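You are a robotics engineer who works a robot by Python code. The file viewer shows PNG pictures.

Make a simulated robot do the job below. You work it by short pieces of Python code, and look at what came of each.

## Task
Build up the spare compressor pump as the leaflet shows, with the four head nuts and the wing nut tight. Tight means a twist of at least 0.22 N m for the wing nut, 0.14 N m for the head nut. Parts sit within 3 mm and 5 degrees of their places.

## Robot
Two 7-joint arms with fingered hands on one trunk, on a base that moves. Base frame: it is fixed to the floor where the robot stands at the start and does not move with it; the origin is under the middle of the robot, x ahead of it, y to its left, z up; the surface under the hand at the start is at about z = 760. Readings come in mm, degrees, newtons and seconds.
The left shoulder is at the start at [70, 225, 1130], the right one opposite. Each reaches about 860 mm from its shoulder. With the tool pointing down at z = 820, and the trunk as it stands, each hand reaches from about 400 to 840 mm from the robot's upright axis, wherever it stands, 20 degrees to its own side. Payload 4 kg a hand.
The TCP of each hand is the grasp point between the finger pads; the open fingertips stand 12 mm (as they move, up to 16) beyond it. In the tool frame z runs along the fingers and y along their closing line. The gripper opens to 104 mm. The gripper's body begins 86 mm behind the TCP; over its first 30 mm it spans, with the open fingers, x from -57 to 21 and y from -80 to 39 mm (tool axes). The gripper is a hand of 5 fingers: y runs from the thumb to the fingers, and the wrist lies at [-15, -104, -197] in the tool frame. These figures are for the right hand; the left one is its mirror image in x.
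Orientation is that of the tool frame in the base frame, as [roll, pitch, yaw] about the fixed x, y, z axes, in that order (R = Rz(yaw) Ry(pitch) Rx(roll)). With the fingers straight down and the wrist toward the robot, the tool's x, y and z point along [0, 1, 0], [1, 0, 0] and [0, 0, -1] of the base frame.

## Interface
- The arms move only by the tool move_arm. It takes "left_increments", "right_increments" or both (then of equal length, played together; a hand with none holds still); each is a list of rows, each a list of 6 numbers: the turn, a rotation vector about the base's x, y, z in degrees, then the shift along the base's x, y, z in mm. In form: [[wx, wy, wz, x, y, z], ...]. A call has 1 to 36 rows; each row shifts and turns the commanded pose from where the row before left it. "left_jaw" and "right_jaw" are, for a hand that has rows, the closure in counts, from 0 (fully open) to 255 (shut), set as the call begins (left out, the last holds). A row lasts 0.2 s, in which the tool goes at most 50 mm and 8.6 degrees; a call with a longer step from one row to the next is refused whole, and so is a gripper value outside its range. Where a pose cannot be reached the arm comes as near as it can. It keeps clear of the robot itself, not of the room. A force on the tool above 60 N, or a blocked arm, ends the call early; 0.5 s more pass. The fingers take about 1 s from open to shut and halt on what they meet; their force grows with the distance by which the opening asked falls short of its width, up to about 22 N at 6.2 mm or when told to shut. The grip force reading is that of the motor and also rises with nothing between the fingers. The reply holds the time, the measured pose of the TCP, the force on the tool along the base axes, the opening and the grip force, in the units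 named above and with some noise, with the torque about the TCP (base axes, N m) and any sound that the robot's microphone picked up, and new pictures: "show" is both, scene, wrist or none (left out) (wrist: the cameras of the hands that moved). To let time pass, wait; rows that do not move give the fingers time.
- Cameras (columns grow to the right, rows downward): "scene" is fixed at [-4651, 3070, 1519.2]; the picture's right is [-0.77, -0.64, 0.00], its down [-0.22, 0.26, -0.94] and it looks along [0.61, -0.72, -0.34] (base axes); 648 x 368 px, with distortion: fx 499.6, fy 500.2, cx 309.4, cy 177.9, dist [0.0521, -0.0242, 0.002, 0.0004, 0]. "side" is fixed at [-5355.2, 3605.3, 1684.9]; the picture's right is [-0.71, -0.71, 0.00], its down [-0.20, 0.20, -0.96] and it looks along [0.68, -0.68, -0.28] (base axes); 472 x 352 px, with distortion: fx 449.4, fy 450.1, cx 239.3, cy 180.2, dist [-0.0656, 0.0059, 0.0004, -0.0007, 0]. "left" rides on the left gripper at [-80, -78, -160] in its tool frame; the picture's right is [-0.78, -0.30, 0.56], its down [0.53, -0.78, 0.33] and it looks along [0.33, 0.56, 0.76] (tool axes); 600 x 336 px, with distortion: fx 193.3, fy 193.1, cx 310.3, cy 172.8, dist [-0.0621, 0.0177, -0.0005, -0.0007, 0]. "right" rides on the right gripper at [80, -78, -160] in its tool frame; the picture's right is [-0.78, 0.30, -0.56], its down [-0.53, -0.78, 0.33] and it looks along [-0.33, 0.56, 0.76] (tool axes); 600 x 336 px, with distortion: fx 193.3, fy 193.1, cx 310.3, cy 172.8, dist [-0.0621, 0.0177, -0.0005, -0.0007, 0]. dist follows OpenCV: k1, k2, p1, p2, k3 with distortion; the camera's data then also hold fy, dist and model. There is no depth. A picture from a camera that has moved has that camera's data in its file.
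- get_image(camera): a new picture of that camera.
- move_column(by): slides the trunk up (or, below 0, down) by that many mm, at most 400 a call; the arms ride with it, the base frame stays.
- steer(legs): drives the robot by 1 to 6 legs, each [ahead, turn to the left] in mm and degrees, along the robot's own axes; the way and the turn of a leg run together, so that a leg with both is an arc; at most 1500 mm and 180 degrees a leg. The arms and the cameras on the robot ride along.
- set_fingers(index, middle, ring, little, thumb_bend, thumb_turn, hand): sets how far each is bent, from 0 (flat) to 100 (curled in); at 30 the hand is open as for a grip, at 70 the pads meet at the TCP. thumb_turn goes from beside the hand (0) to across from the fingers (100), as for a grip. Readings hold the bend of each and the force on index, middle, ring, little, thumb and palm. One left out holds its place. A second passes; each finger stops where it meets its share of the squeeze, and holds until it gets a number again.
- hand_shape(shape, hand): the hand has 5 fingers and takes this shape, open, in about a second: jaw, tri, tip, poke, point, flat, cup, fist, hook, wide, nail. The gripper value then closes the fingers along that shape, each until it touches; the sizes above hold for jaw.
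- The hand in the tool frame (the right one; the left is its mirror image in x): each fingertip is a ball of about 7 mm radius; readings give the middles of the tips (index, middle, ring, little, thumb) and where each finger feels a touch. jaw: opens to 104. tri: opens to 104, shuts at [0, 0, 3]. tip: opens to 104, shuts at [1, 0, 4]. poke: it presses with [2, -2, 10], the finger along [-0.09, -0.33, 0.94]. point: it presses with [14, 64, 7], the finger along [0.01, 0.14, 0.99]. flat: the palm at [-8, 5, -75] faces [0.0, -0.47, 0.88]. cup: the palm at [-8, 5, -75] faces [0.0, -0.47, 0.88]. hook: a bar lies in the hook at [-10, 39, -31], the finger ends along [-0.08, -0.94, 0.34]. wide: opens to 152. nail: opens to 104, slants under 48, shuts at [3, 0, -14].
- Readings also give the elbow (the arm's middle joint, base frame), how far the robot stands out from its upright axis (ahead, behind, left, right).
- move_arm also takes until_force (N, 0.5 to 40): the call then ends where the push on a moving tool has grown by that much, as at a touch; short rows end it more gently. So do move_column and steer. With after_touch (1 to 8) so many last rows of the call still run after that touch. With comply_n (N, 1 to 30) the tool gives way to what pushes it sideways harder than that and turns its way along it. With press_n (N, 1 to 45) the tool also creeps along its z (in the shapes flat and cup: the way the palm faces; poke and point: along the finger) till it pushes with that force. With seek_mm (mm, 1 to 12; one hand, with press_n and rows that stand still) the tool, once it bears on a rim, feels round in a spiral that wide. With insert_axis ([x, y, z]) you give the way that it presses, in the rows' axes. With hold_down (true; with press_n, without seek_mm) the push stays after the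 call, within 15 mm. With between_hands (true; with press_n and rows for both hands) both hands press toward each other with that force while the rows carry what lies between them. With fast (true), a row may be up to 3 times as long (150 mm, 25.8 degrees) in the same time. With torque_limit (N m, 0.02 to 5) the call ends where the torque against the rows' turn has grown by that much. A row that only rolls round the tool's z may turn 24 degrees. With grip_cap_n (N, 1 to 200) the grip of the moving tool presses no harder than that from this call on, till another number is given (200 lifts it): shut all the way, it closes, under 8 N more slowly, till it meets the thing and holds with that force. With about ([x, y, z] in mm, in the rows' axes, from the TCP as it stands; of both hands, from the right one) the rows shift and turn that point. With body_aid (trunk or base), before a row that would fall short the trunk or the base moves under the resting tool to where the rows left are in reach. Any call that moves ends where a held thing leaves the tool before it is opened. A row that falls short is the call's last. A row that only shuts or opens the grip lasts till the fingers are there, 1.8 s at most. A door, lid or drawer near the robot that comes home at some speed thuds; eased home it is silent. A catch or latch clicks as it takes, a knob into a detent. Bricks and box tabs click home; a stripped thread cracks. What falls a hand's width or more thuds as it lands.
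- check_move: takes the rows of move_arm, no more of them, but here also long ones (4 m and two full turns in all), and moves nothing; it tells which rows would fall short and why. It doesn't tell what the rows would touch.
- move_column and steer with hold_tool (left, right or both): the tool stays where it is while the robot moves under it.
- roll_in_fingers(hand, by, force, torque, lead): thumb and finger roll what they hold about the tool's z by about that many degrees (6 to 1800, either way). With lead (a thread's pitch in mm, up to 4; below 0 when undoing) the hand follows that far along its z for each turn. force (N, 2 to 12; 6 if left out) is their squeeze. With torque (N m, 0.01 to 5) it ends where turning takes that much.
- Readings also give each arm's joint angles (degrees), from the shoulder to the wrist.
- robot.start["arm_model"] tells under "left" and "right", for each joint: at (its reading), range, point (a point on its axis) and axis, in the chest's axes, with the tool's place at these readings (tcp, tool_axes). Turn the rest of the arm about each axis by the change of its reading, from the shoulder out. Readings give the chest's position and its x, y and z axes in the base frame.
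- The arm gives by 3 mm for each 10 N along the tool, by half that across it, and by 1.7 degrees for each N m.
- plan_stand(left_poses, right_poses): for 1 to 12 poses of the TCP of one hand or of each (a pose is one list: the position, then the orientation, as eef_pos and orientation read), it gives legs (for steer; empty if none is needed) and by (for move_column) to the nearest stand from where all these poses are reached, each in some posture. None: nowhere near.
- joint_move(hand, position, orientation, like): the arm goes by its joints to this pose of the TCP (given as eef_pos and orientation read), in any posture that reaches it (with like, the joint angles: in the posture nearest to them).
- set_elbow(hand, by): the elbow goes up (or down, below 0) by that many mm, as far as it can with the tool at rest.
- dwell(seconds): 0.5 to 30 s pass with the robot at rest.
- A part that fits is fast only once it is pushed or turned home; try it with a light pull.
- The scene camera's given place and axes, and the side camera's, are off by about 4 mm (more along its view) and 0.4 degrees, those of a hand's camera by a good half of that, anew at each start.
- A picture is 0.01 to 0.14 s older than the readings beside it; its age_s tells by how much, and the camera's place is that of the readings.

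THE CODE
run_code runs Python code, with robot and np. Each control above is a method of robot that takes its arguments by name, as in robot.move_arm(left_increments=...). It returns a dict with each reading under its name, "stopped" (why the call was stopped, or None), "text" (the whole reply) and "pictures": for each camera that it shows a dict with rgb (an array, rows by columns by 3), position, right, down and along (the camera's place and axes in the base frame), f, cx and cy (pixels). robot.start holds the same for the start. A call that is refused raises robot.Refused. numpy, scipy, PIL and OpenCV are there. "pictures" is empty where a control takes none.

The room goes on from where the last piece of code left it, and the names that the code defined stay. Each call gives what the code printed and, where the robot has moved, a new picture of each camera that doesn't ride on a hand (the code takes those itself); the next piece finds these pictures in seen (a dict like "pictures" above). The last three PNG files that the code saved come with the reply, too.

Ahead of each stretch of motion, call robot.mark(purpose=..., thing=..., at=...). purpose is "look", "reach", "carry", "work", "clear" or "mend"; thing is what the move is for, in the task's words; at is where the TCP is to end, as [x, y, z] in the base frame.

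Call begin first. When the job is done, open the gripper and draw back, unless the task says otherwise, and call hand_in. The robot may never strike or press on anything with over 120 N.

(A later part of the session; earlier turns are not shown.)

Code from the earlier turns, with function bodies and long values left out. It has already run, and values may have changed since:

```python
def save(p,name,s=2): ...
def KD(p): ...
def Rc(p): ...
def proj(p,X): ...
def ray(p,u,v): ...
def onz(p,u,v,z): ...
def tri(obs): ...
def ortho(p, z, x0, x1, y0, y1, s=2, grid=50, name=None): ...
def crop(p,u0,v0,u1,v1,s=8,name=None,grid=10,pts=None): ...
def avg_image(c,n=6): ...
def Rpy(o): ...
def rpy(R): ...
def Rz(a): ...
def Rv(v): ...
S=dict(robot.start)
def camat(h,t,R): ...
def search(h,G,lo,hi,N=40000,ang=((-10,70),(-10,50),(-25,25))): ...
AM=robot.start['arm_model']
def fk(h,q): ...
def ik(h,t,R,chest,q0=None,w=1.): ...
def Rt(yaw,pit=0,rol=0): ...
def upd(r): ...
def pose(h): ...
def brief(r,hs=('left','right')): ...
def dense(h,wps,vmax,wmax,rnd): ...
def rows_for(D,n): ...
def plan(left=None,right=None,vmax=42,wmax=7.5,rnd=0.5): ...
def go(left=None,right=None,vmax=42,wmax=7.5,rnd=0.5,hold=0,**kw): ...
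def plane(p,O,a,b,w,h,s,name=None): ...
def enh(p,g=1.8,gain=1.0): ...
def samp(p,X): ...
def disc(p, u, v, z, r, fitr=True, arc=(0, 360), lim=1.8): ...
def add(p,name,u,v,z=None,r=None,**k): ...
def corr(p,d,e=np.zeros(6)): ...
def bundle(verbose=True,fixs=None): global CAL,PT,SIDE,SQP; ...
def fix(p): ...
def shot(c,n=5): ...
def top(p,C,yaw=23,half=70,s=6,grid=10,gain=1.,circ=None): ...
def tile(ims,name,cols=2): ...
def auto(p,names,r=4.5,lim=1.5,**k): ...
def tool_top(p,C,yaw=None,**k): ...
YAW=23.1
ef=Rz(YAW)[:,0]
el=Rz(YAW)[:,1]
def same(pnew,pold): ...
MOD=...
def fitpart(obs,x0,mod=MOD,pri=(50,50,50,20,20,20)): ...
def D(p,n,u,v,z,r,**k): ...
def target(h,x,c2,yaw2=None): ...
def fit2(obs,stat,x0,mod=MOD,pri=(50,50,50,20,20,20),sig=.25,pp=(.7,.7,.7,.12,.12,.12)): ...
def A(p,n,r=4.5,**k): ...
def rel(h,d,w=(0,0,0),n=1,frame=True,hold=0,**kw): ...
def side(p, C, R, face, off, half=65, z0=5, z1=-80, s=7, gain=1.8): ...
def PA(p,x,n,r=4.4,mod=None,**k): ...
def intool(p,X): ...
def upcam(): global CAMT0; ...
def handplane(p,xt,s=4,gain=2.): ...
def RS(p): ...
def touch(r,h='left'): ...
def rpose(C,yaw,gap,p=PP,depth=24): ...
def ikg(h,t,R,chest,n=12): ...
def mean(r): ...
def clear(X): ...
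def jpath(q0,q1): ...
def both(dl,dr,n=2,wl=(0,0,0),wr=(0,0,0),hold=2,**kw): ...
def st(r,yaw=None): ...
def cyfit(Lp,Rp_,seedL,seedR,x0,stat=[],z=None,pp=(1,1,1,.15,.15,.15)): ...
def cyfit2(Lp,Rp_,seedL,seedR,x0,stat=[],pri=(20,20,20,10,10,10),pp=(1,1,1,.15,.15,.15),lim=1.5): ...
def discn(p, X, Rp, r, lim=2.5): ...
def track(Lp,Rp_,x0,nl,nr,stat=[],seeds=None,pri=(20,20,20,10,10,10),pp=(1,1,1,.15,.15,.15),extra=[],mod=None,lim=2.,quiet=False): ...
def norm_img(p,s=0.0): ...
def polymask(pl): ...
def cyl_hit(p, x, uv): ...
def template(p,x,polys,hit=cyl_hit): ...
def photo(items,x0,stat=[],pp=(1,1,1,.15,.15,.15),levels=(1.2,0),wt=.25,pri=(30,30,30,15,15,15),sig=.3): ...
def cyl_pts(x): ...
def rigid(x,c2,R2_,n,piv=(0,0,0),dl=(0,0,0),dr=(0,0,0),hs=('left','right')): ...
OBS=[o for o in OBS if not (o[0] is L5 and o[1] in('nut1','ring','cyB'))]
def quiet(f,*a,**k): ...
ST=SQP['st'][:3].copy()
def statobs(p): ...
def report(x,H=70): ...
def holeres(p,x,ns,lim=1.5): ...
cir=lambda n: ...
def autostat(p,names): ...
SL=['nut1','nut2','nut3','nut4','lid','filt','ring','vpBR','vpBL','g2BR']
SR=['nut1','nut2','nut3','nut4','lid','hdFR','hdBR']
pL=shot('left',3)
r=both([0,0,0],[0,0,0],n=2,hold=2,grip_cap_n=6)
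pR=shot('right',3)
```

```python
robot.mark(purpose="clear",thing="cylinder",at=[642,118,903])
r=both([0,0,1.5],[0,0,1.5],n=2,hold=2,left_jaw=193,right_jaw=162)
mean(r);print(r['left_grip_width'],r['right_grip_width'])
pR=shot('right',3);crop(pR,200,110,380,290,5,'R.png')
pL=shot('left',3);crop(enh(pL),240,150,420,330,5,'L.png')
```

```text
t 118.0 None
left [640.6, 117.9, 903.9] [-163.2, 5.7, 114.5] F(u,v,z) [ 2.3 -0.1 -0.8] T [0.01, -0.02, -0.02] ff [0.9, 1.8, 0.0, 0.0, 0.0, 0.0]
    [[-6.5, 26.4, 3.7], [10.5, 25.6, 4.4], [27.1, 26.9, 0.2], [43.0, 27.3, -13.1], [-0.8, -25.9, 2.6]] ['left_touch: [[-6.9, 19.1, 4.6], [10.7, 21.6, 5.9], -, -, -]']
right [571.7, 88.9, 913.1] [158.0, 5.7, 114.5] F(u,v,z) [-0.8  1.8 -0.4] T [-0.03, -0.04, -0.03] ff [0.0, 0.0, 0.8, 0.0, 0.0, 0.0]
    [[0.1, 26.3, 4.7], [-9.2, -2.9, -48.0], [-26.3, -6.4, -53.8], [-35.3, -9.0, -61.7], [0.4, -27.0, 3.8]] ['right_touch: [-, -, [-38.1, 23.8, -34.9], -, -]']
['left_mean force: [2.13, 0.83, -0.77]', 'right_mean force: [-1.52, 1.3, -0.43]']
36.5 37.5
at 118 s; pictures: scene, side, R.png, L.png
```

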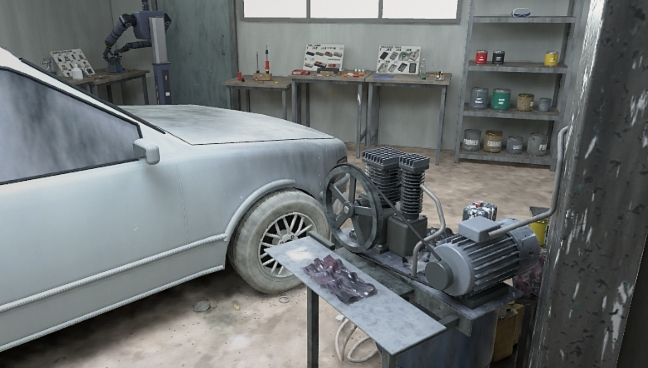

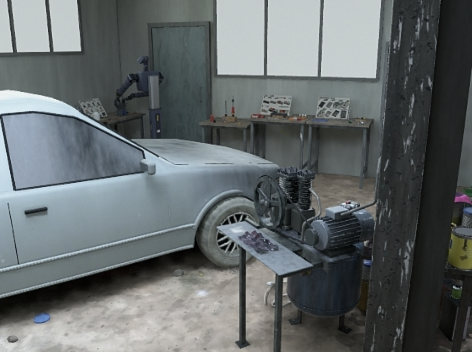

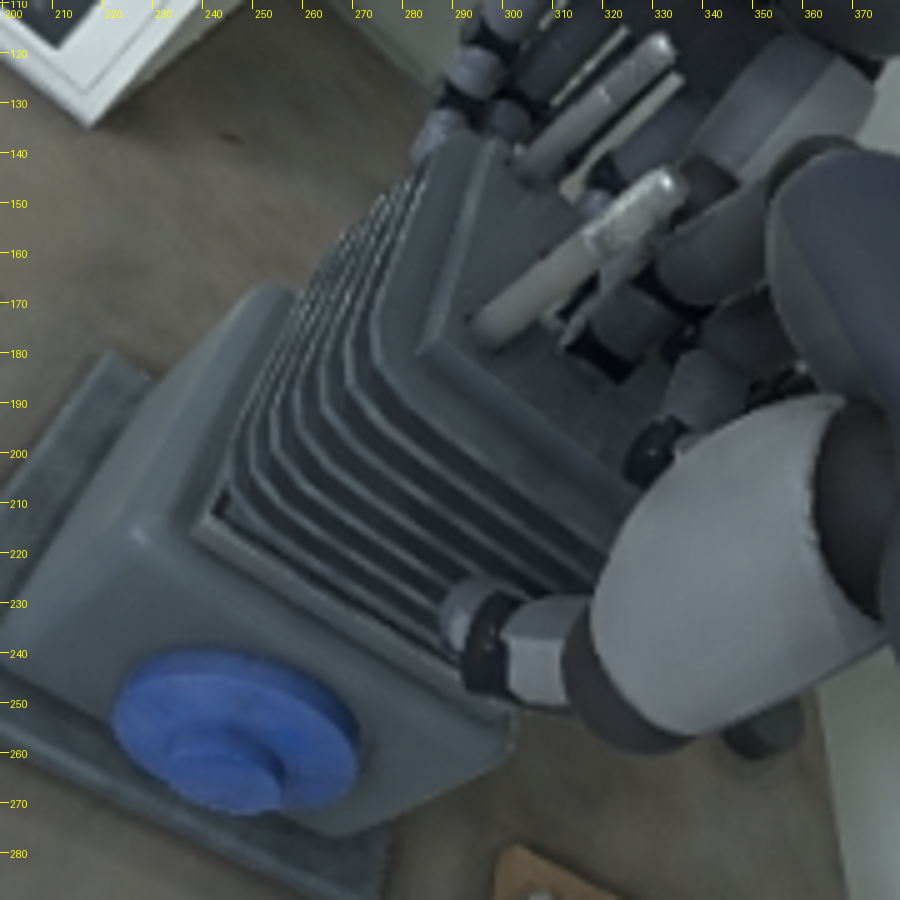

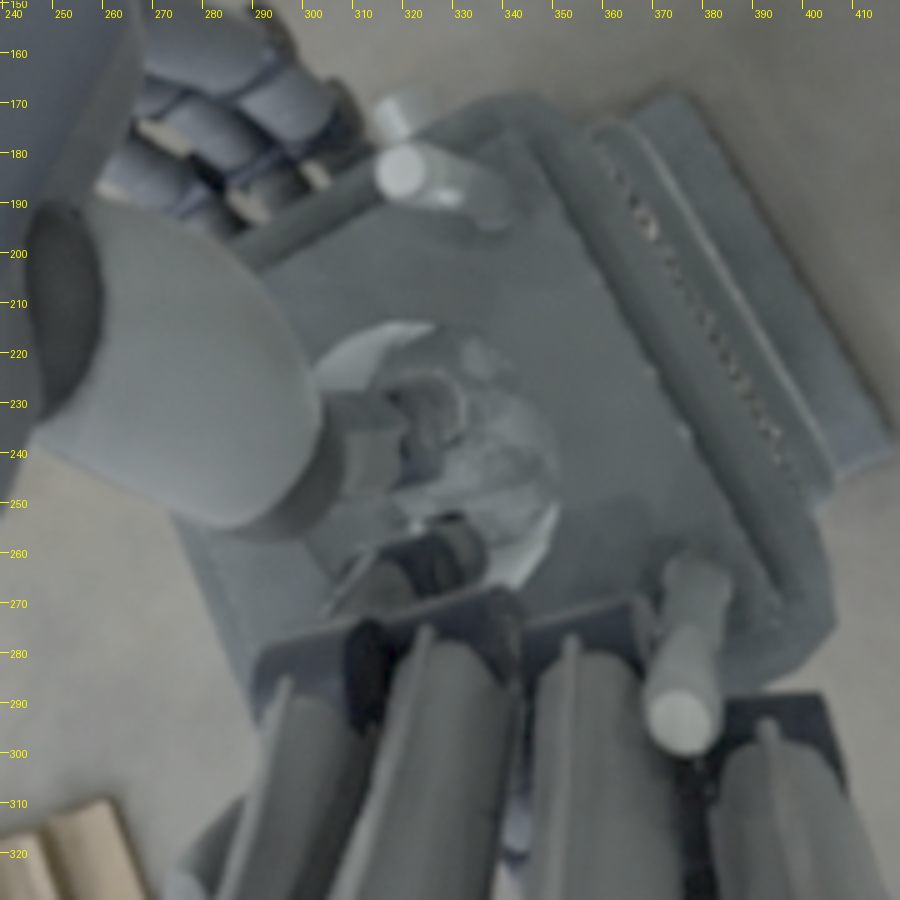

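```python
robot.mark(purpose="clear",thing="cylinder",at=[645,120,1000])
dl=3.0*ef; dr=-2.0*ef
L=[np.r_[0,0,0,dl[:2],2]]+[np.r_[0,0,0,0,0,8]]*5
Rr=[np.r_[0,0,0,dr[:2],2]]+[np.r_[0,0,0,0,0,8]]*5
r=upd(robot.move_arm(left_increments=[x.round(3).tolist() for x in L],right_increments=[x.round(3).tolist() for x in Rr],until_force=6));st(r)
pR=shot('right',3);crop(pR,170,110,350,290,5,'R.png')
pL=shot('left',3);crop(enh(pL),260,150,440,330,5,'L.png')
```

```text
t 120.7 None
left [642.9, 119.3, 945.2] [-163.2, 5.7, 114.5] F(u,v,z) [-0.6 -0.3  0.8] T [0.01, 0.02, -0.01] ff [0.0, 0.0, 0.0, 0.1, 0.1, 0.1]
    [[-6.4, 24.9, 4.7], [10.5, 25.6, 4.4], [27.1, 26.9, 0.2], [43.0, 27.3, -13.1], [-0.8, -25.9, 2.6]] []
right [568.6, 87.2, 956.6] [158.0, 5.6, 114.5] F(u,v,z) [-0.7  0.8 -0.9] T [0.03, -0.0, -0.04] ff [0.1, 0.0, 0.0, 0.0, 0.0, 0.0]
    [[-0.2, 26.0, 3.1], [-7.5, -3.7, -48.1], [-24.6, -7.5, -54.9], [-35.9, -8.9, -60.8], [0.0, -27.4, 2.9]] []
at 121 s; pictures: scene, side, R.png, L.png
```

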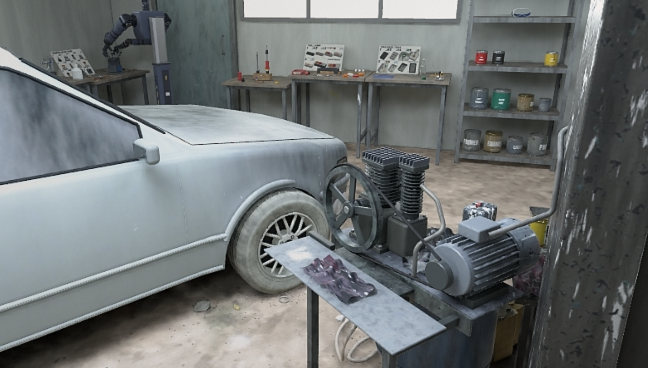

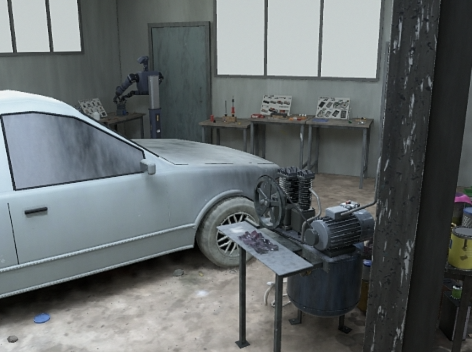

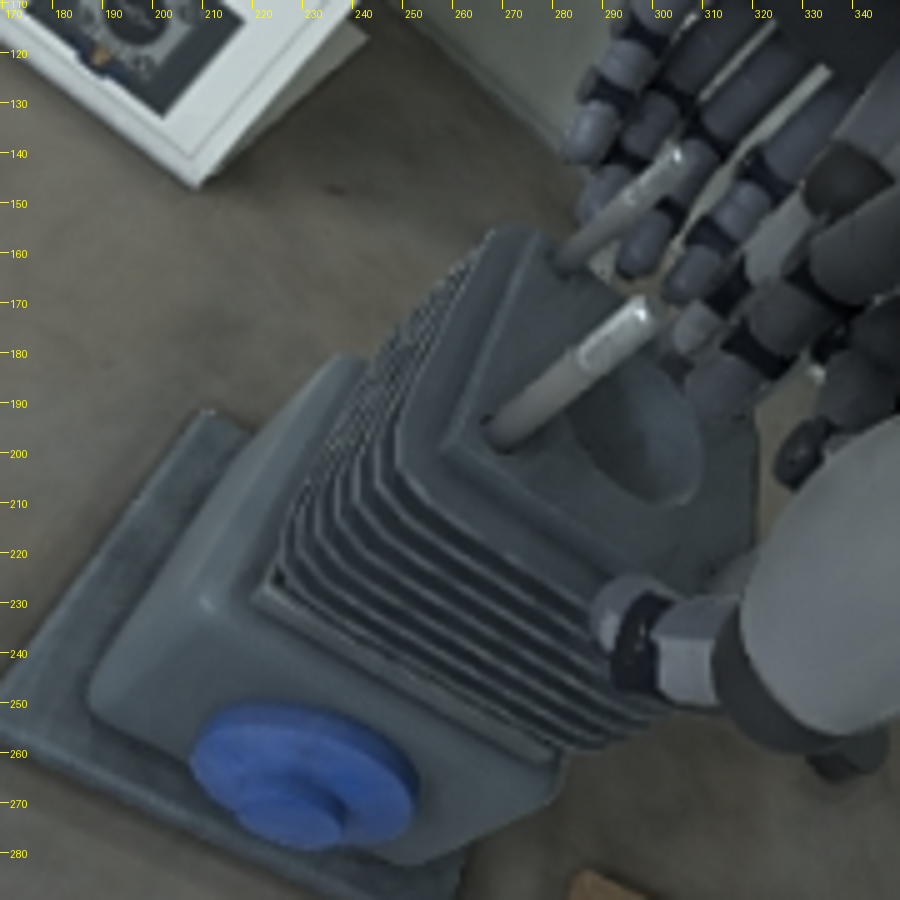

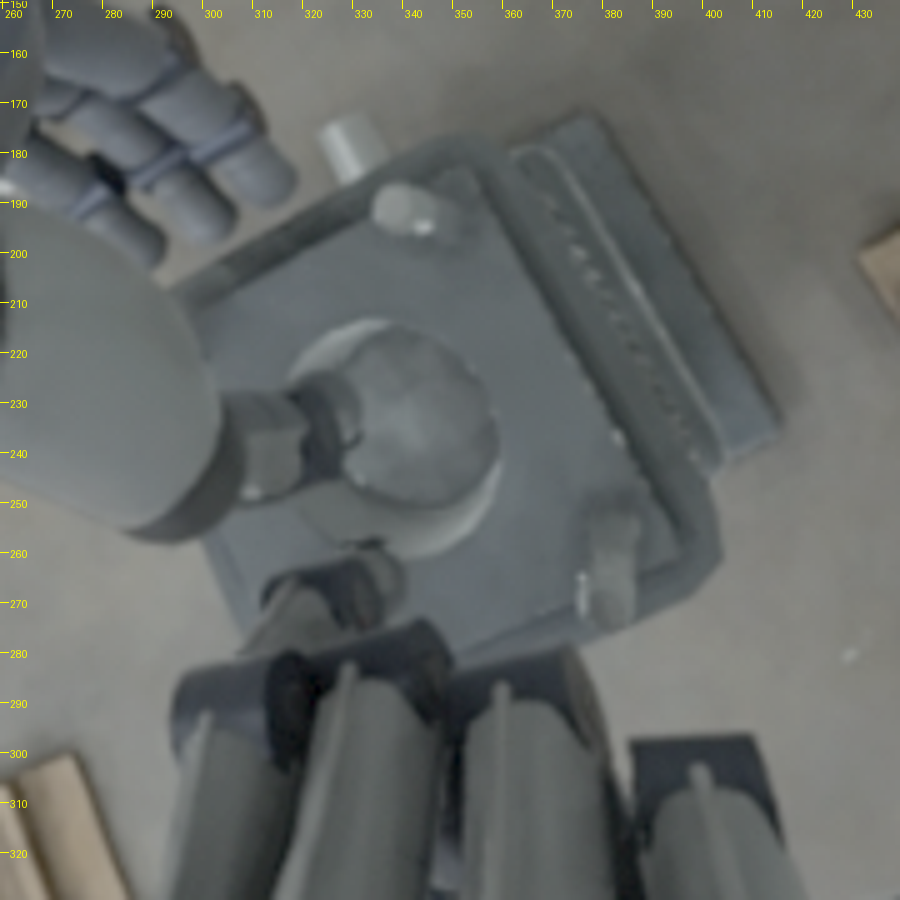

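```python
pics=[]
for o in OBS:
    p=o[0]
    if not any(p is q for q in pics): pics.append(p)
print(len(pics), type(OBS[0]), [ (k) for k in PT])
C=np.array([356.2,419.1,782.2])
c=[]
for i,p in enumerate(pics):
    q=proj(p,C); d=np.linalg.norm(p['position']-C)
    print(i,p['hand'],p['position'].round(0),q.round(0),round(d))
    if 20<q[0]<580 and 20<q[1]<316 and (C-p['position'])@p['along']>0: c.append((d,i))
c.sort()
ims=[]
for d,i in c[:4]:
    q=proj(pics[i],C).astype(int);w=int(193*95/d)
    im=crop(enh(pics[i],1.4),q[0]-w,q[1]-w,q[0]+w,q[1]+w,max(1,600//(2*w)));ims.append(im)
tile(ims,'a.png')
```

```text
9 <class 'tuple'> ['dBL', 'dBR', 'dFL', 'dFR', 'filt', 'ftFR', 'g1C', 'lfBR', 'lid', 'nut1', 'nut2', 'nut3', 'nut4', 'pist', 'ring', 'g1BR', 'g1BL', 'g1FL', 'g1FR', 'vpBR', 'vpBL', 'vpFL', 'vpFR', 'g2BR', 'g2BL', 'g2FL', 'g2FR', 'hdBR', 'hdBL', 'hdFL', 'hdFR', 'stBR', 'stBL', 'stFL', 'stFR', 'cyA', 'cyD', 'cyC', 'cyB']
0 left [ 360.  254. 1317.] [379. 282.] 560
1 left [ 352.  214. 1063.] [301. 252.] 348
2 right [ 532.    3. 1322.] [-3218.   663.] 704
3 right [ 546.  228. 1161.] [-31007.  14739.] 465
4 left [359. 211. 963.] [254. 250.] 275
5 right [ 553. -115. 1140.] [-630.  112.] 672
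6 left [ 536.   73. 1168.] [275. 337.] 549
7 left [ 640.   47. 1216.] [246. 322.] 638
8 right [ 410.  114. 1156.] [-2452.    56.] 486
at 121 s; pictures: a.png
```

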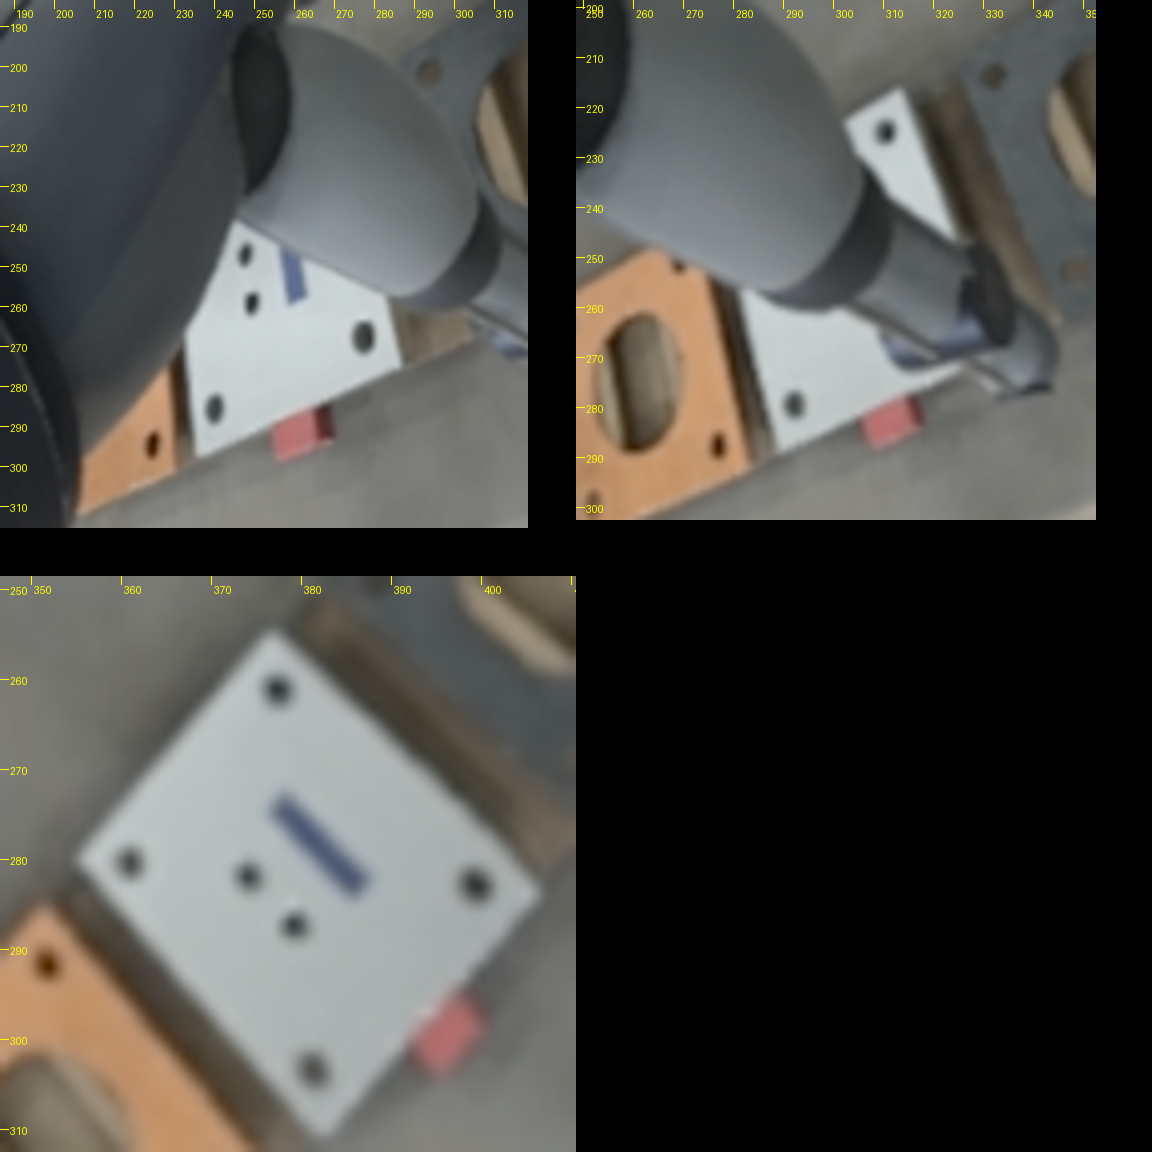

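```python
for h in ('left','right'): print(h,AM[h]['range'])
VP=np.array([356.2,419.1,782.2])
tl,Rl=pose('left');tr,Rr_=pose('right')
gv=VP+(-5)*ef-3*el
wl=[(tl+[0,0,60],Rl),(tl+[-60,90,75],Rt(23,-8,0)),(np.r_[gv[:2],900]+[30,-30,0],Rt(23)),(np.r_[gv[:2],835],Rt(23))]
wr=[(tr+[0,0,55],Rr_),(np.array([600,-20,1030]),Rt(27,20,10)),(np.array([689,-75,1000]),Rt(30,20,16))]
a=plan(wl,wr)
print(len(a['left_increments']))
c=robot.check_move(**a);print(c['text'])
ch=np.array(S['chest position'])
for nm,h,t,R in [('vp','left',np.r_[gv[:2],781],Rt(23)),('place','left',np.r_[ST[:2],934],Rt(23)),('obs','right',np.array([689,-75,1000]),Rt(30,20,16))]:
  for dz in (0,-80):
    q,e,m,elb=ik(h,t,R,ch+[0,0,dz],S[h+'_joint angles']);print(nm,dz,q.round(0),round(e,1),round(m,1),elb.round(0))
cam=camat('right',[689,-75,1000],Rt(30,20,16));print(cam['position'],[proj(cam,PT[n]).round(0) for n in ['stFL','stFR','stBL','stBR']])
```

```text
left [[-66.0, 170.0], [-23.0, 147.0], [-147.0, 147.0], [2.0, 144.0], [-164.0, 164.0], [-115.0, 115.0], [-172.0, 172.0]]
right [[-66.0, 170.0], [-23.0, 147.0], [-147.0, 147.0], [2.0, 144.0], [-164.0, 164.0], [-115.0, 115.0], [-172.0, 172.0]]
15
every row is in reach
left fingertips at the last pose, as now bent (base frame): [[378.0, 419.0, 832.0], [372.0, 435.0, 832.0], [367.0, 451.0, 836.0], [362.0, 465.0, 849.0], [329.0, 404.0, 833.0]]
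right fingertips at the last pose, as now bent (base frame): [[711.0, -61.0, 1006.0], [683.0, -102.0, 1040.0], [689.0, -120.0, 1040.0], [693.0, -132.0, 1042.0], [668.0, -86.0, 988.0]]
vp 0 [-14.  64. -37. 103.  -5. -43.  92.] 0.0 40.6 [  47.  515. 1175.]
vp -80 [ -5.  80. -48. 118.   0. -49. 102.] 0.0 26.2 [  78.  547. 1181.]
place 0 [ 58.  23. -79.  84.  24. -81.  87.] 0.0 33.7 [ 338.  334. 1170.]
place -80 [ 61.  24. -72.  91.  27. -91.  82.] 0.0 23.5 [ 345.  340. 1108.]
obs 0 [ 52.  28. -58.  70.  76. -32.  -7.] 0.0 51.3 [ 313. -367. 1157.]
obs -80 [ 59.  32. -58.  77.  73. -39.   4.] 0.0 54.6 [ 324. -384. 1110.]
[ 555.8 -111.2 1137.6] [array([ 77., 128.]), array([137., 162.]), array([145., 110.]), array([191., 136.])]
at 121 s; pictures: scene, side
```

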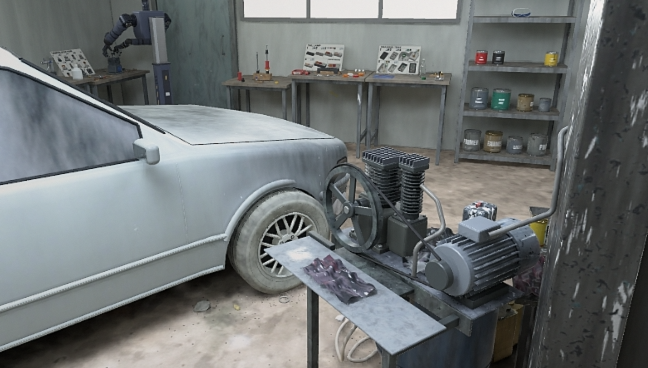

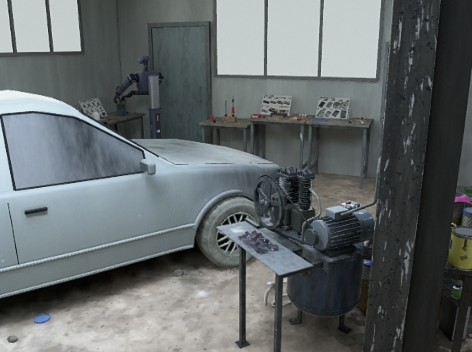

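```python
robot.mark(purpose="reach",thing="valve plate",at=[float(gv[0]),float(gv[1]),781])
wl=[(tl+[0,0,65],Rl),(tl+[-60,90,78],Rt(23,-8,0)),(np.r_[gv[:2],910]+[30,-30,0],Rt(23)),(np.r_[gv[:2],860],Rt(23))]
wr=[(tr+[0,0,60],Rr_),(np.array([600,-20,1030]),Rt(27,20,10)),(np.array([689,-75,1000]),Rt(30,20,16))]
r=go(wl,wr,rnd=0.35)
pL=shot('left',5);pR=shot('right',5);save(pL,'L.png');save(pR,'R.png')
print(r['left_joint angles'],r['right_joint angles'],r['chest position'])
```

```text
t 124.1 stopped None
  left [351.9, 414.8, 860.7] [-179.8, 0.0, 113.0] F [-0.9, 0.3, 0.8] T [0.0, 0.03, 0.0] w 35.4 g 0.1 ff [0.1, 0.1, 0.1, 0.1, 0.1, 0.0]
  right [688.7, -74.0, 1000.0] [159.0, -15.1, 125.9] F [-0.5, 0.0, 0.1] T [-0.01, 0.0, 0.0] w 39.7 g 0.0 ff [0.1, 0.0, 0.0, 0.1, 0.0, 0.1]
[-16.3, 77.8, -34.5, 117.6, 2.0, -48.6, 96.7] [65.5, 32.4, -83.1, 69.5, 92.3, -18.9, -4.6] [0.6, -0.6, 1331.8]
at 124 s; pictures: scene, side, L.png, R.png
```

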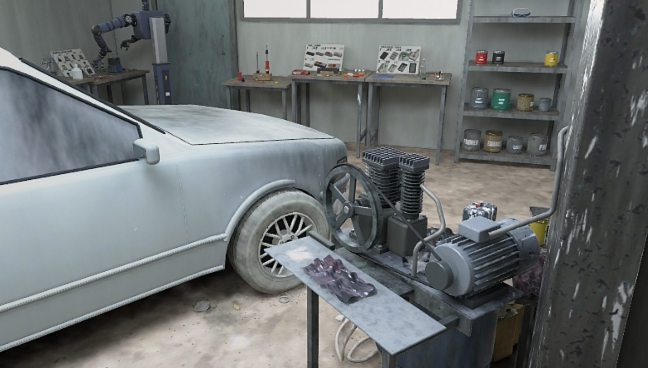

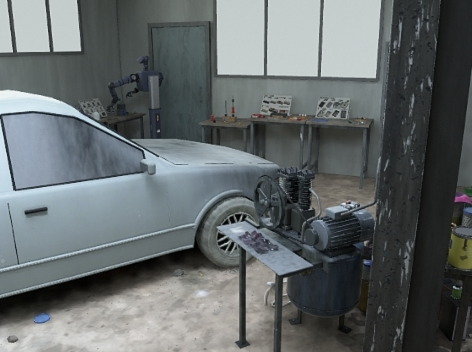

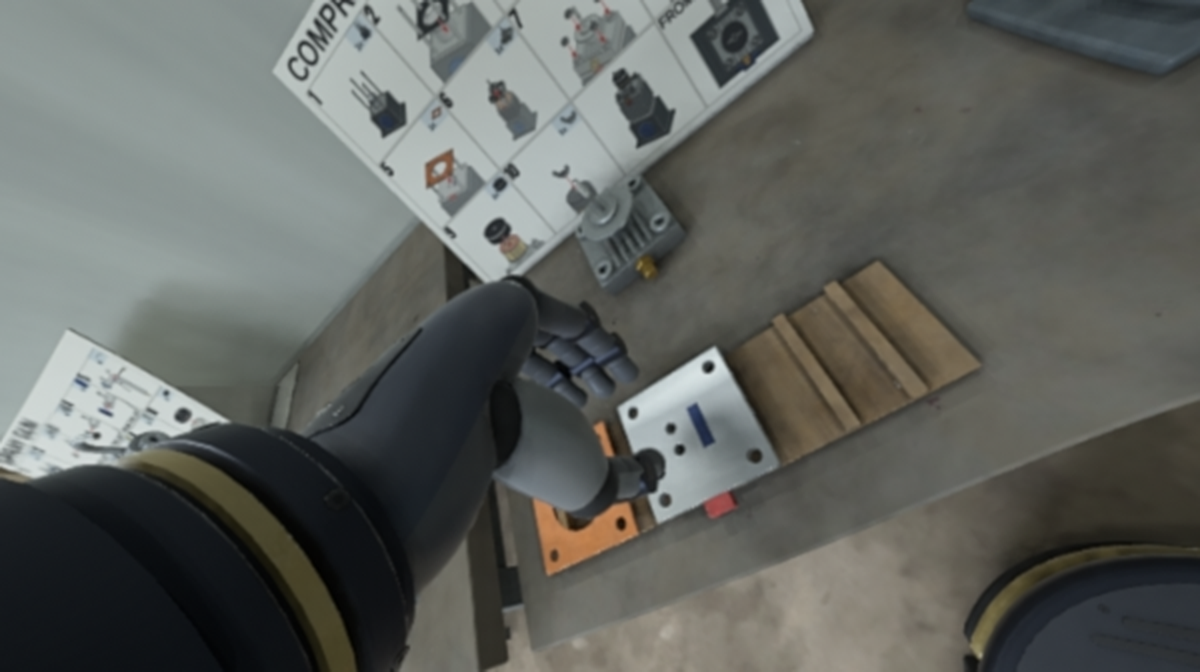

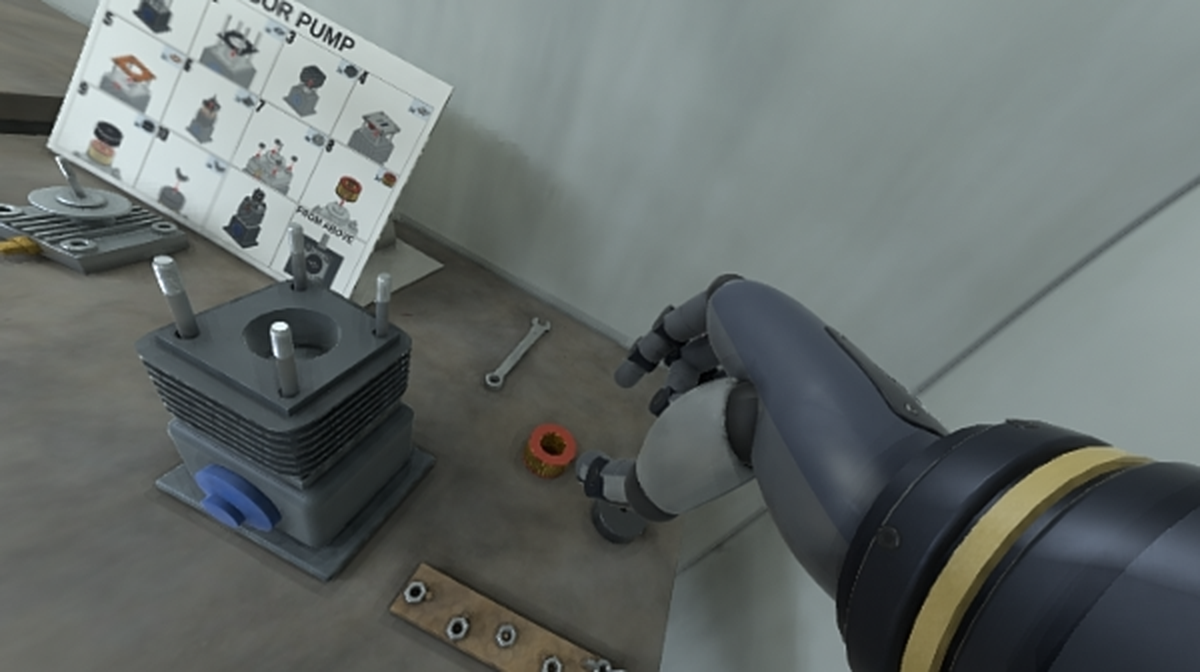

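```python
print(SL,SR, MOD.keys())
def sq(c,yaw,h,z): return [np.r_[np.array(c[:2])+(Rz(yaw)@[a*h,b*h,0])[:2],z] for a,b in ((1,1),(1,-1),(-1,-1),(-1,1))]
im1=crop(enh(pR,1.5),55,100,225,270,6,pts=sq(ST,23.09,44,927)+sq(ST,23.09,33,927)+[PT[n] for n in ['stFL','stFR','stBL','stBR']])
im2=crop(pL,260,150,430,300,6,pts=[PT[n] for n in ['vpFL','vpFR','vpBL','vpBR','g2FL','g2FR']]+sq(VP,23.15,44,782.2))
im1.save('a.png');im2.save('b.png')
```

```text
['nut1', 'nut2', 'nut3', 'nut4', 'lid', 'filt', 'ring', 'vpBR', 'vpBL', 'g2BR'] ['nut1', 'nut2', 'nut3', 'nut4', 'lid', 'hdFR', 'hdBR'] dict_keys(['BR', 'BL', 'FL', 'FR', 'C', 'cBR', 'cFR', 'cBL', 'cFL'])
at 124 s; pictures: a.png, b.png
```

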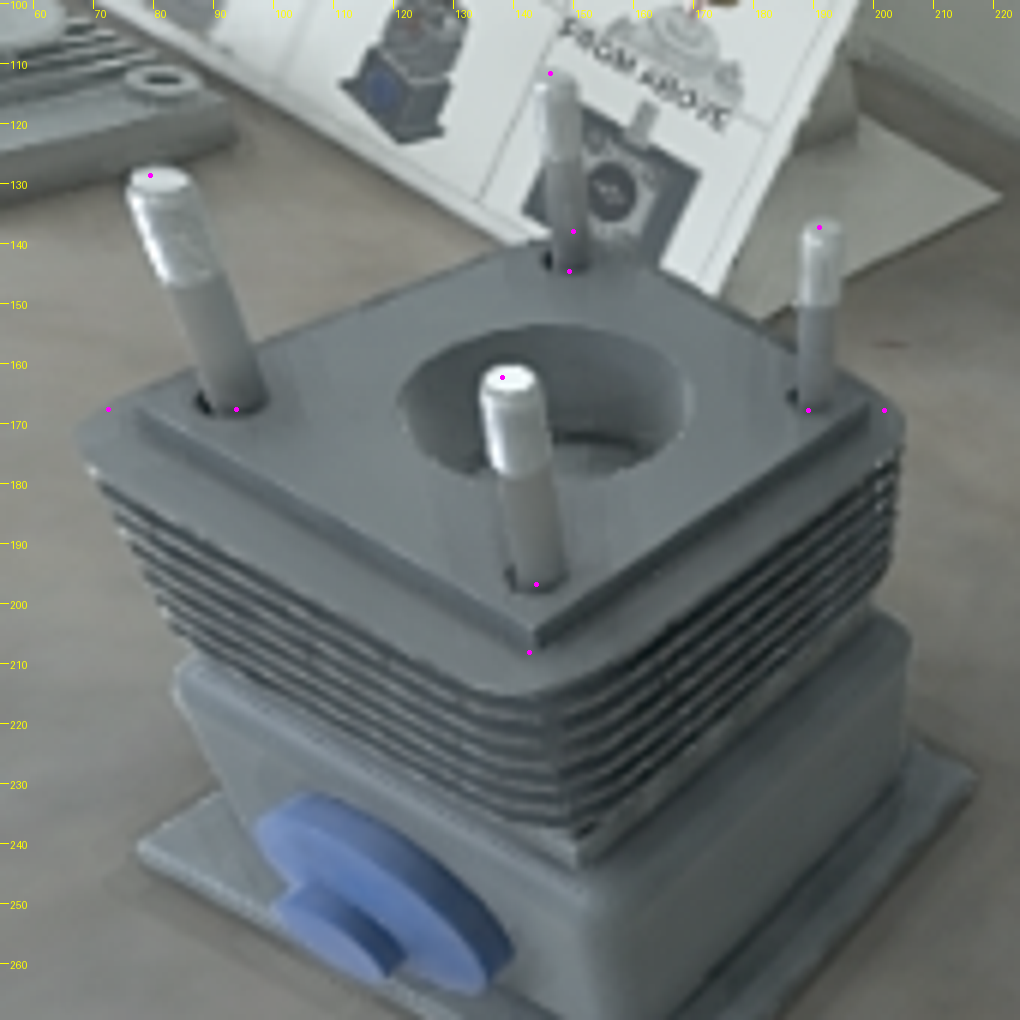

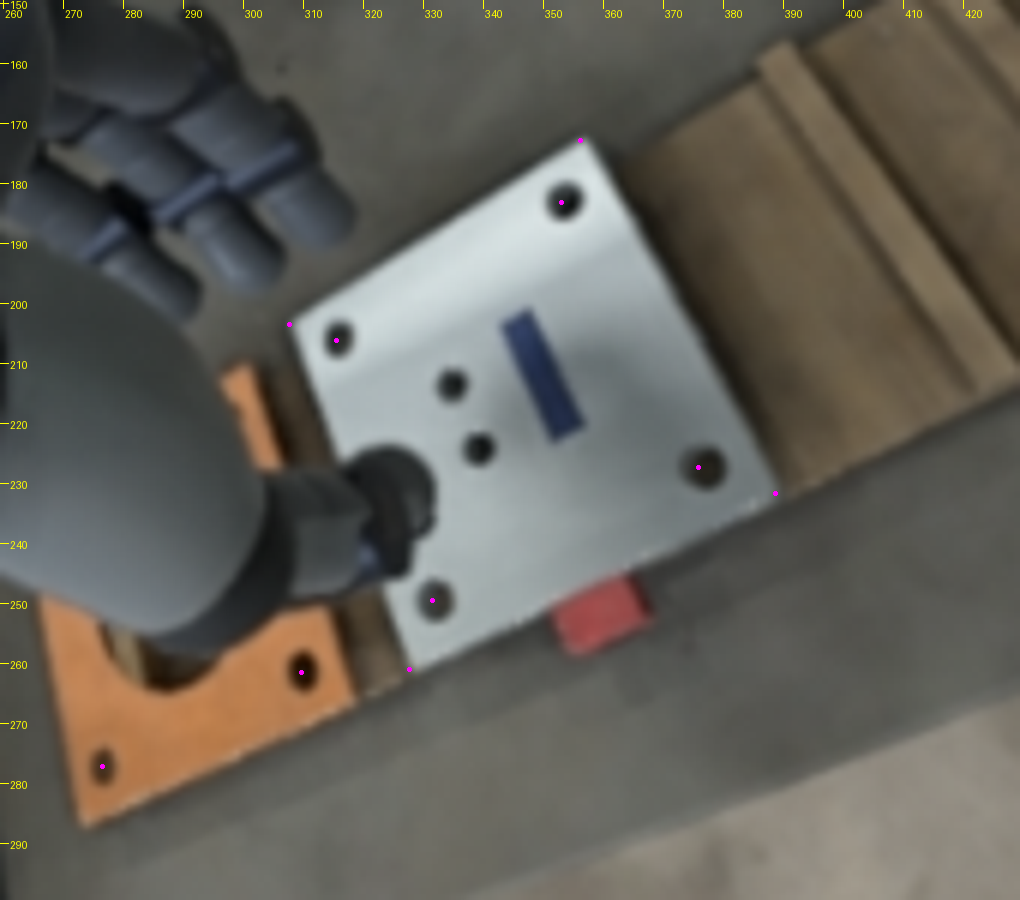

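```python
print({n:PT[n].round(1) for n in ['cyA','cyB','cyC','cyD','dFR','dFL','dBL','dBR','pist']})
stat=[D(pR,'stFL',81.0,129.2,978.45,3.1,lim=1.),D(pR,'stFR',139.2,162.4,978.45,3.1,lim=1.),(pR,'stBR',191.7,137.3)]+autostat(pR,['nut1','nut2','nut3','filt','ring','hdFR','hdBR'])
mod={'C':np.zeros(3),'kFL':np.array([-40.5,40.5,0]),'kFR':np.array([-40.5,-40.5,0]),'kBR':np.array([40.5,-40.5,0])}
ob=[D(pR,'C',145.5,166.5,929,22.5),(pR,'kFL',77,167.5),(pR,'kFR',143.7,204),(pR,'kBR',199.2,166.3)]
x=fit2(ob,stat,[ST[0],ST[1],928,0,0,0],mod=mod,pri=(.7,.7,50,.3,.3,1))
crop(enh(pR,1.8),100,200,215,280,9,'a.png',pts=sq(ST,23.09,44,856.5)+sq(ST,23.09,44,858)+sq(ST,23.09,40.5,858))
```

```text
{'cyA': array([594.2, 313. , 832.2]), 'cyB': array([551.3, 262.7, 832.2]), 'cyC': array([501.1, 305.6, 832.2]), 'cyD': array([544. , 355.9, 832.2]), 'dFR': array([586.9,  44.6, 857.3]), 'dFL': array([551.4, 127.3, 855.7]), 'dBL': array([633.3, 161.9, 859.3]), 'dBR': array([668.2,  80.5, 856. ]), 'pist': array([609.7, 102.8, 896.9])}
stFL 81.12 129.36 3.05
stFR 139.45 162.56 3.03
C 146.13 166.13 23.8
pose [608.25 102.42 930.91   0.07  -0.18   1.21] sd [0.18 0.57 0.62 0.25 0.25 0.21] 
cams [-0.44 -0.11 -0.52 -0.04 -0.03  0.05]
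rC(-0.0,0.5) rkFL(0.3,-0.2) rkFR(0.0,-0.3) rkBR(-0.9,-0.0) rstFL(-0.1,-0.2) rstFR(-0.2,0.1) rstBR(0.1,0.3) rnut1(-0.1,0.1) rnut2(0.2,0.1) rnut3(0.1,-0.1) rfilt(0.0,0.1) rring(-0.1,-0.1) rhdFR(0.1,-0.2) rhdBR(-0.1,0.0)
rel to studs (f,l,z) [ -2.09  -0.51 -47.53] yaw err 1.22
at 124 s; pictures: a.png
```

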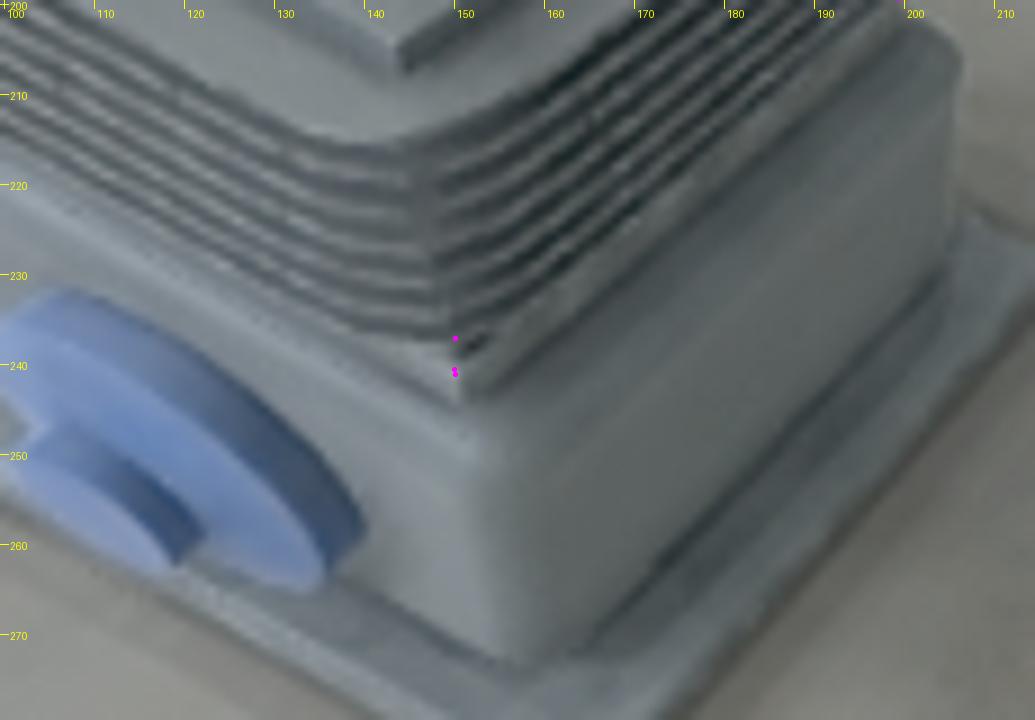

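```python
H=[onz(pL,*A(pL,n,4.4)[2:],782.2) for n in ['vpFL','vpFR','vpBL','vpBR']]
cv=np.mean(H,0);print(cv,cv-VP,[np.linalg.norm(H[0]-H[1]).round(1),np.linalg.norm(H[0]-H[2]).round(1)])
tabf=[onz(pL,u,v,782.2) for u,v in [(354.5,258.5),(366,253.3),(351.3,250.6),(363,245.6)]]
print([(Rz(YAW).T@(t-cv)).round(1) for t in tabf])
t0,R0=pose('left');print('tcp rel',Rz(YAW).T@(t0-cv))
print(S['left_fingertips'])
```

```text
vpFL 332.1 249.64 4.39
vpFR 377.14 227.58 4.15
vpBL 316.01 206.11 4.23
vpBR 353.65 183.05 4.34
[356.2 418.1 782.2] [-0. -1.  0.] [np.float64(66.5), np.float64(66.3)]
[array([-54.2,   8.9,   0. ]), array([-54.2,  -7.2,   0. ]), array([-44.3,   8.8,   0. ]), array([-45. ,  -7.8,   0. ])]
tcp rel [-5.2 -1.4 78.5]
[[-6.4, 24.9, 4.7], [10.5, 25.6, 4.4], [27.9, 26.0, -0.2], [43.0, 27.3, -13.1], [-0.8, -25.9, 2.6]]
at 124 s; pictures: none, as the robot has not moved
```

```python
tg=np.r_[(cv-5*ef-2*el)[:2],781.3];d=tg-t0
w=np.array([8,16,20,17,11,5,2.]);w/=w.sum()
r=upd(robot.move_arm(left_increments=[np.r_[0,0,0,d*k].round(3).tolist() for k in w]+[[0]*6],left_jaw=68));brief(r,['left'])
t,R=pose('left');print([(Rz(YAW).T@(t+R@np.array(f)-cv)).round(1) for f in r['left_fingertips']])
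pL=shot('left',3);crop(pL,240,110,480,330,4,'L.png')
```

```text
t 125.9 stopped None
  left [354.6, 414.2, 781.1] [-179.8, 0.0, 113.0] F [0.0, 0.4, 0.2] T [-0.01, -0.02, -0.03] w 110.8 g 0.2 ff [0.0, 0.0, 0.0, 0.0, 0.1, 0.0]
[array([59.2, -8.4, -2.5]), array([59.8,  8.1, -3.2]), array([60.4, 25.2, -0.3]), array([57.9, 39.2, 20.7]), array([-66. ,  -3.2,  -0.8])]
at 126 s; pictures: scene, side, L.png
```

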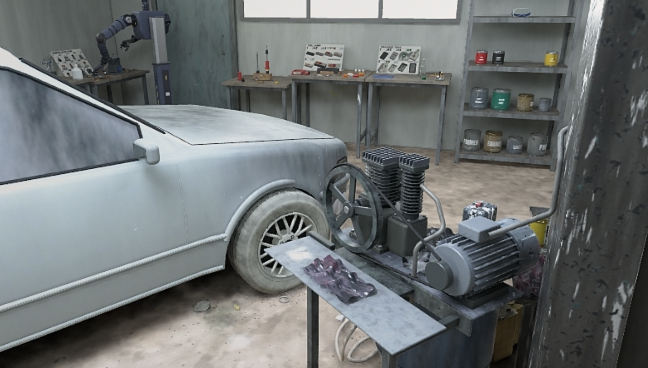

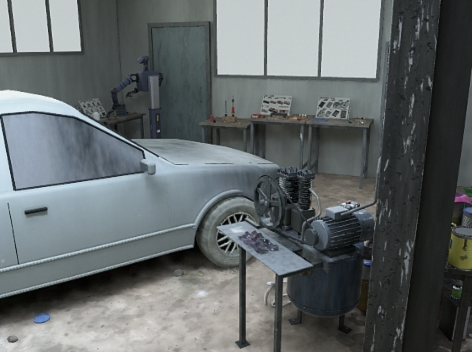

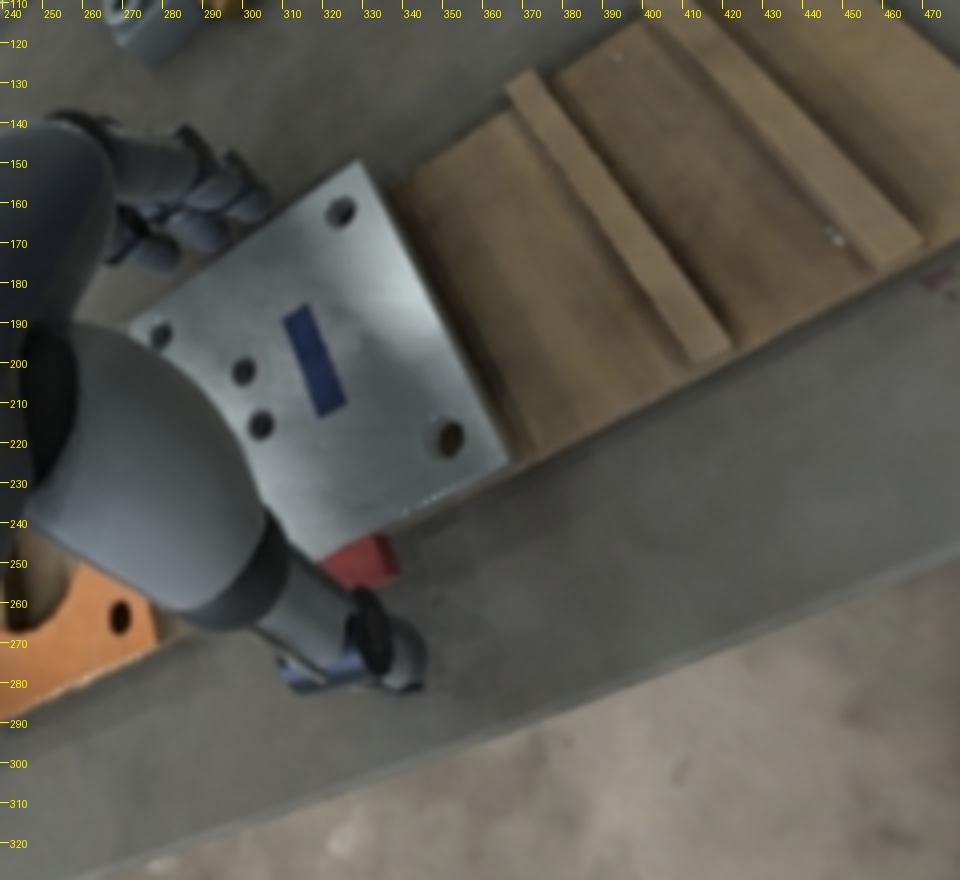

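```python
r=rel('left',[-0.7,0.7,-1.8],n=1,hold=4,left_jaw=255,grip_cap_n=18)
t,R=pose('left');print([(Rz(YAW).T@(t+R@np.array(f)-cv)).round(1) for f in r['left_fingertips']],touch(r))
pL=shot('left',3);crop(pL,240,110,480,330,4,'L.png')
```

```text
t 127.4 stopped None
  left [351.4, 414.0, 780.3] [-179.7, 0.0, 113.0] F [-1.8, -0.4, 1.6] T [-0.04, 0.0, -0.05] w 95.1 g 17.4 ff [10.0, 4.9, 2.4, 0.1, 18.7, 0.0]
[array([49.1, -8.4, -5.6]), array([47.8,  9. , -6.5]), array([48.1, 25.3, -1.8]), array([45.1, 40.3, 14.1]), array([-59.7,  -1.6,  -4.4])] ['left_touch: [[-6.7, 48.9, -1.0], [10.8, 48.5, 4.2], [27.4, 48.9, -0.2], -, [-1.4, -48.4, -0.6]]']
at 127 s; pictures: scene, side, L.png
```

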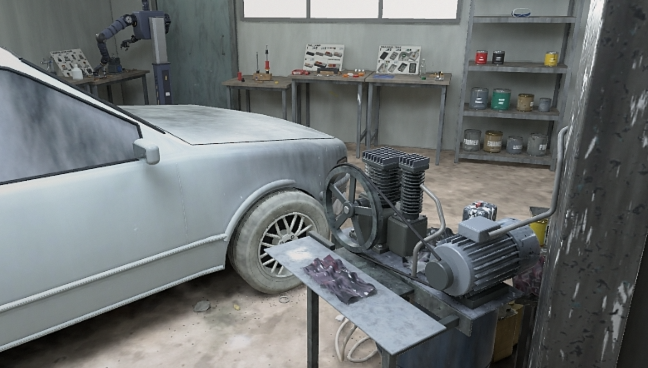

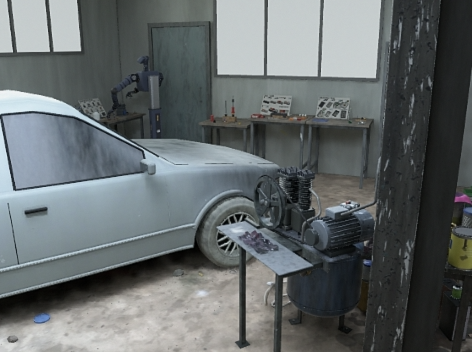

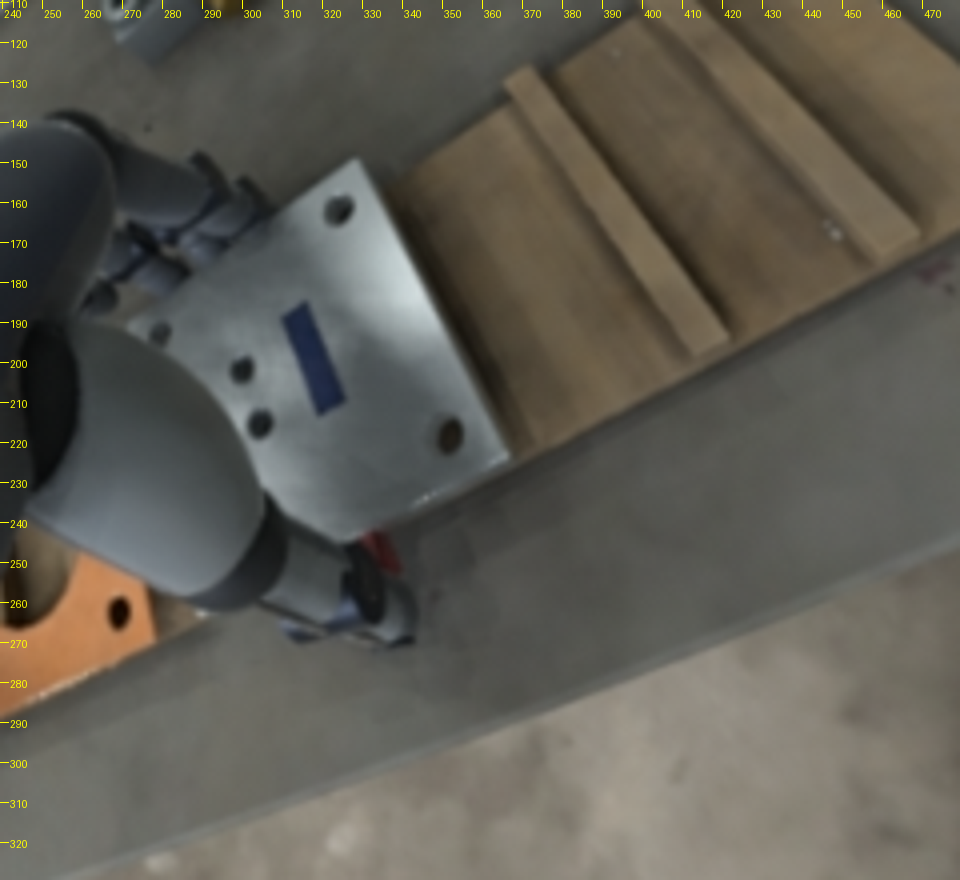

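```python
robot.mark(purpose="carry",thing="valve plate",at=[float(ST[0]-5),float(ST[1]-4),935])
pV0=pL
r=upd(robot.move_arm(left_increments=[[0,0,0,0,0,z] for z in (2,4,6,6,3,0,0)]));brief(r,['left']);mean(r);print(touch(r))
pL=shot('left',3);crop(pL,240,110,480,330,4,'L.png')
```

```text
t 128.9 stopped None
  left [353.3, 414.3, 800.4] [-179.7, 0.1, 113.0] F [-0.8, -0.2, -4.5] T [-0.03, 0.01, 0.0] w 93.8 g 17.7 ff [9.9, 5.3, 2.6, 0.1, 17.9, 0.1]
['left_mean force: [-0.25, -0.44, -4.39]', 'right_mean force: [0.04, -0.15, 0.31]']
['left_touch: [[-6.1, 49.7, -0.4], [11.2, 49.5, 4.5], [27.9, 49.3, 1.1], -, [-1.1, -47.7, 0.0]]']
at 129 s; pictures: scene, side, L.png
```

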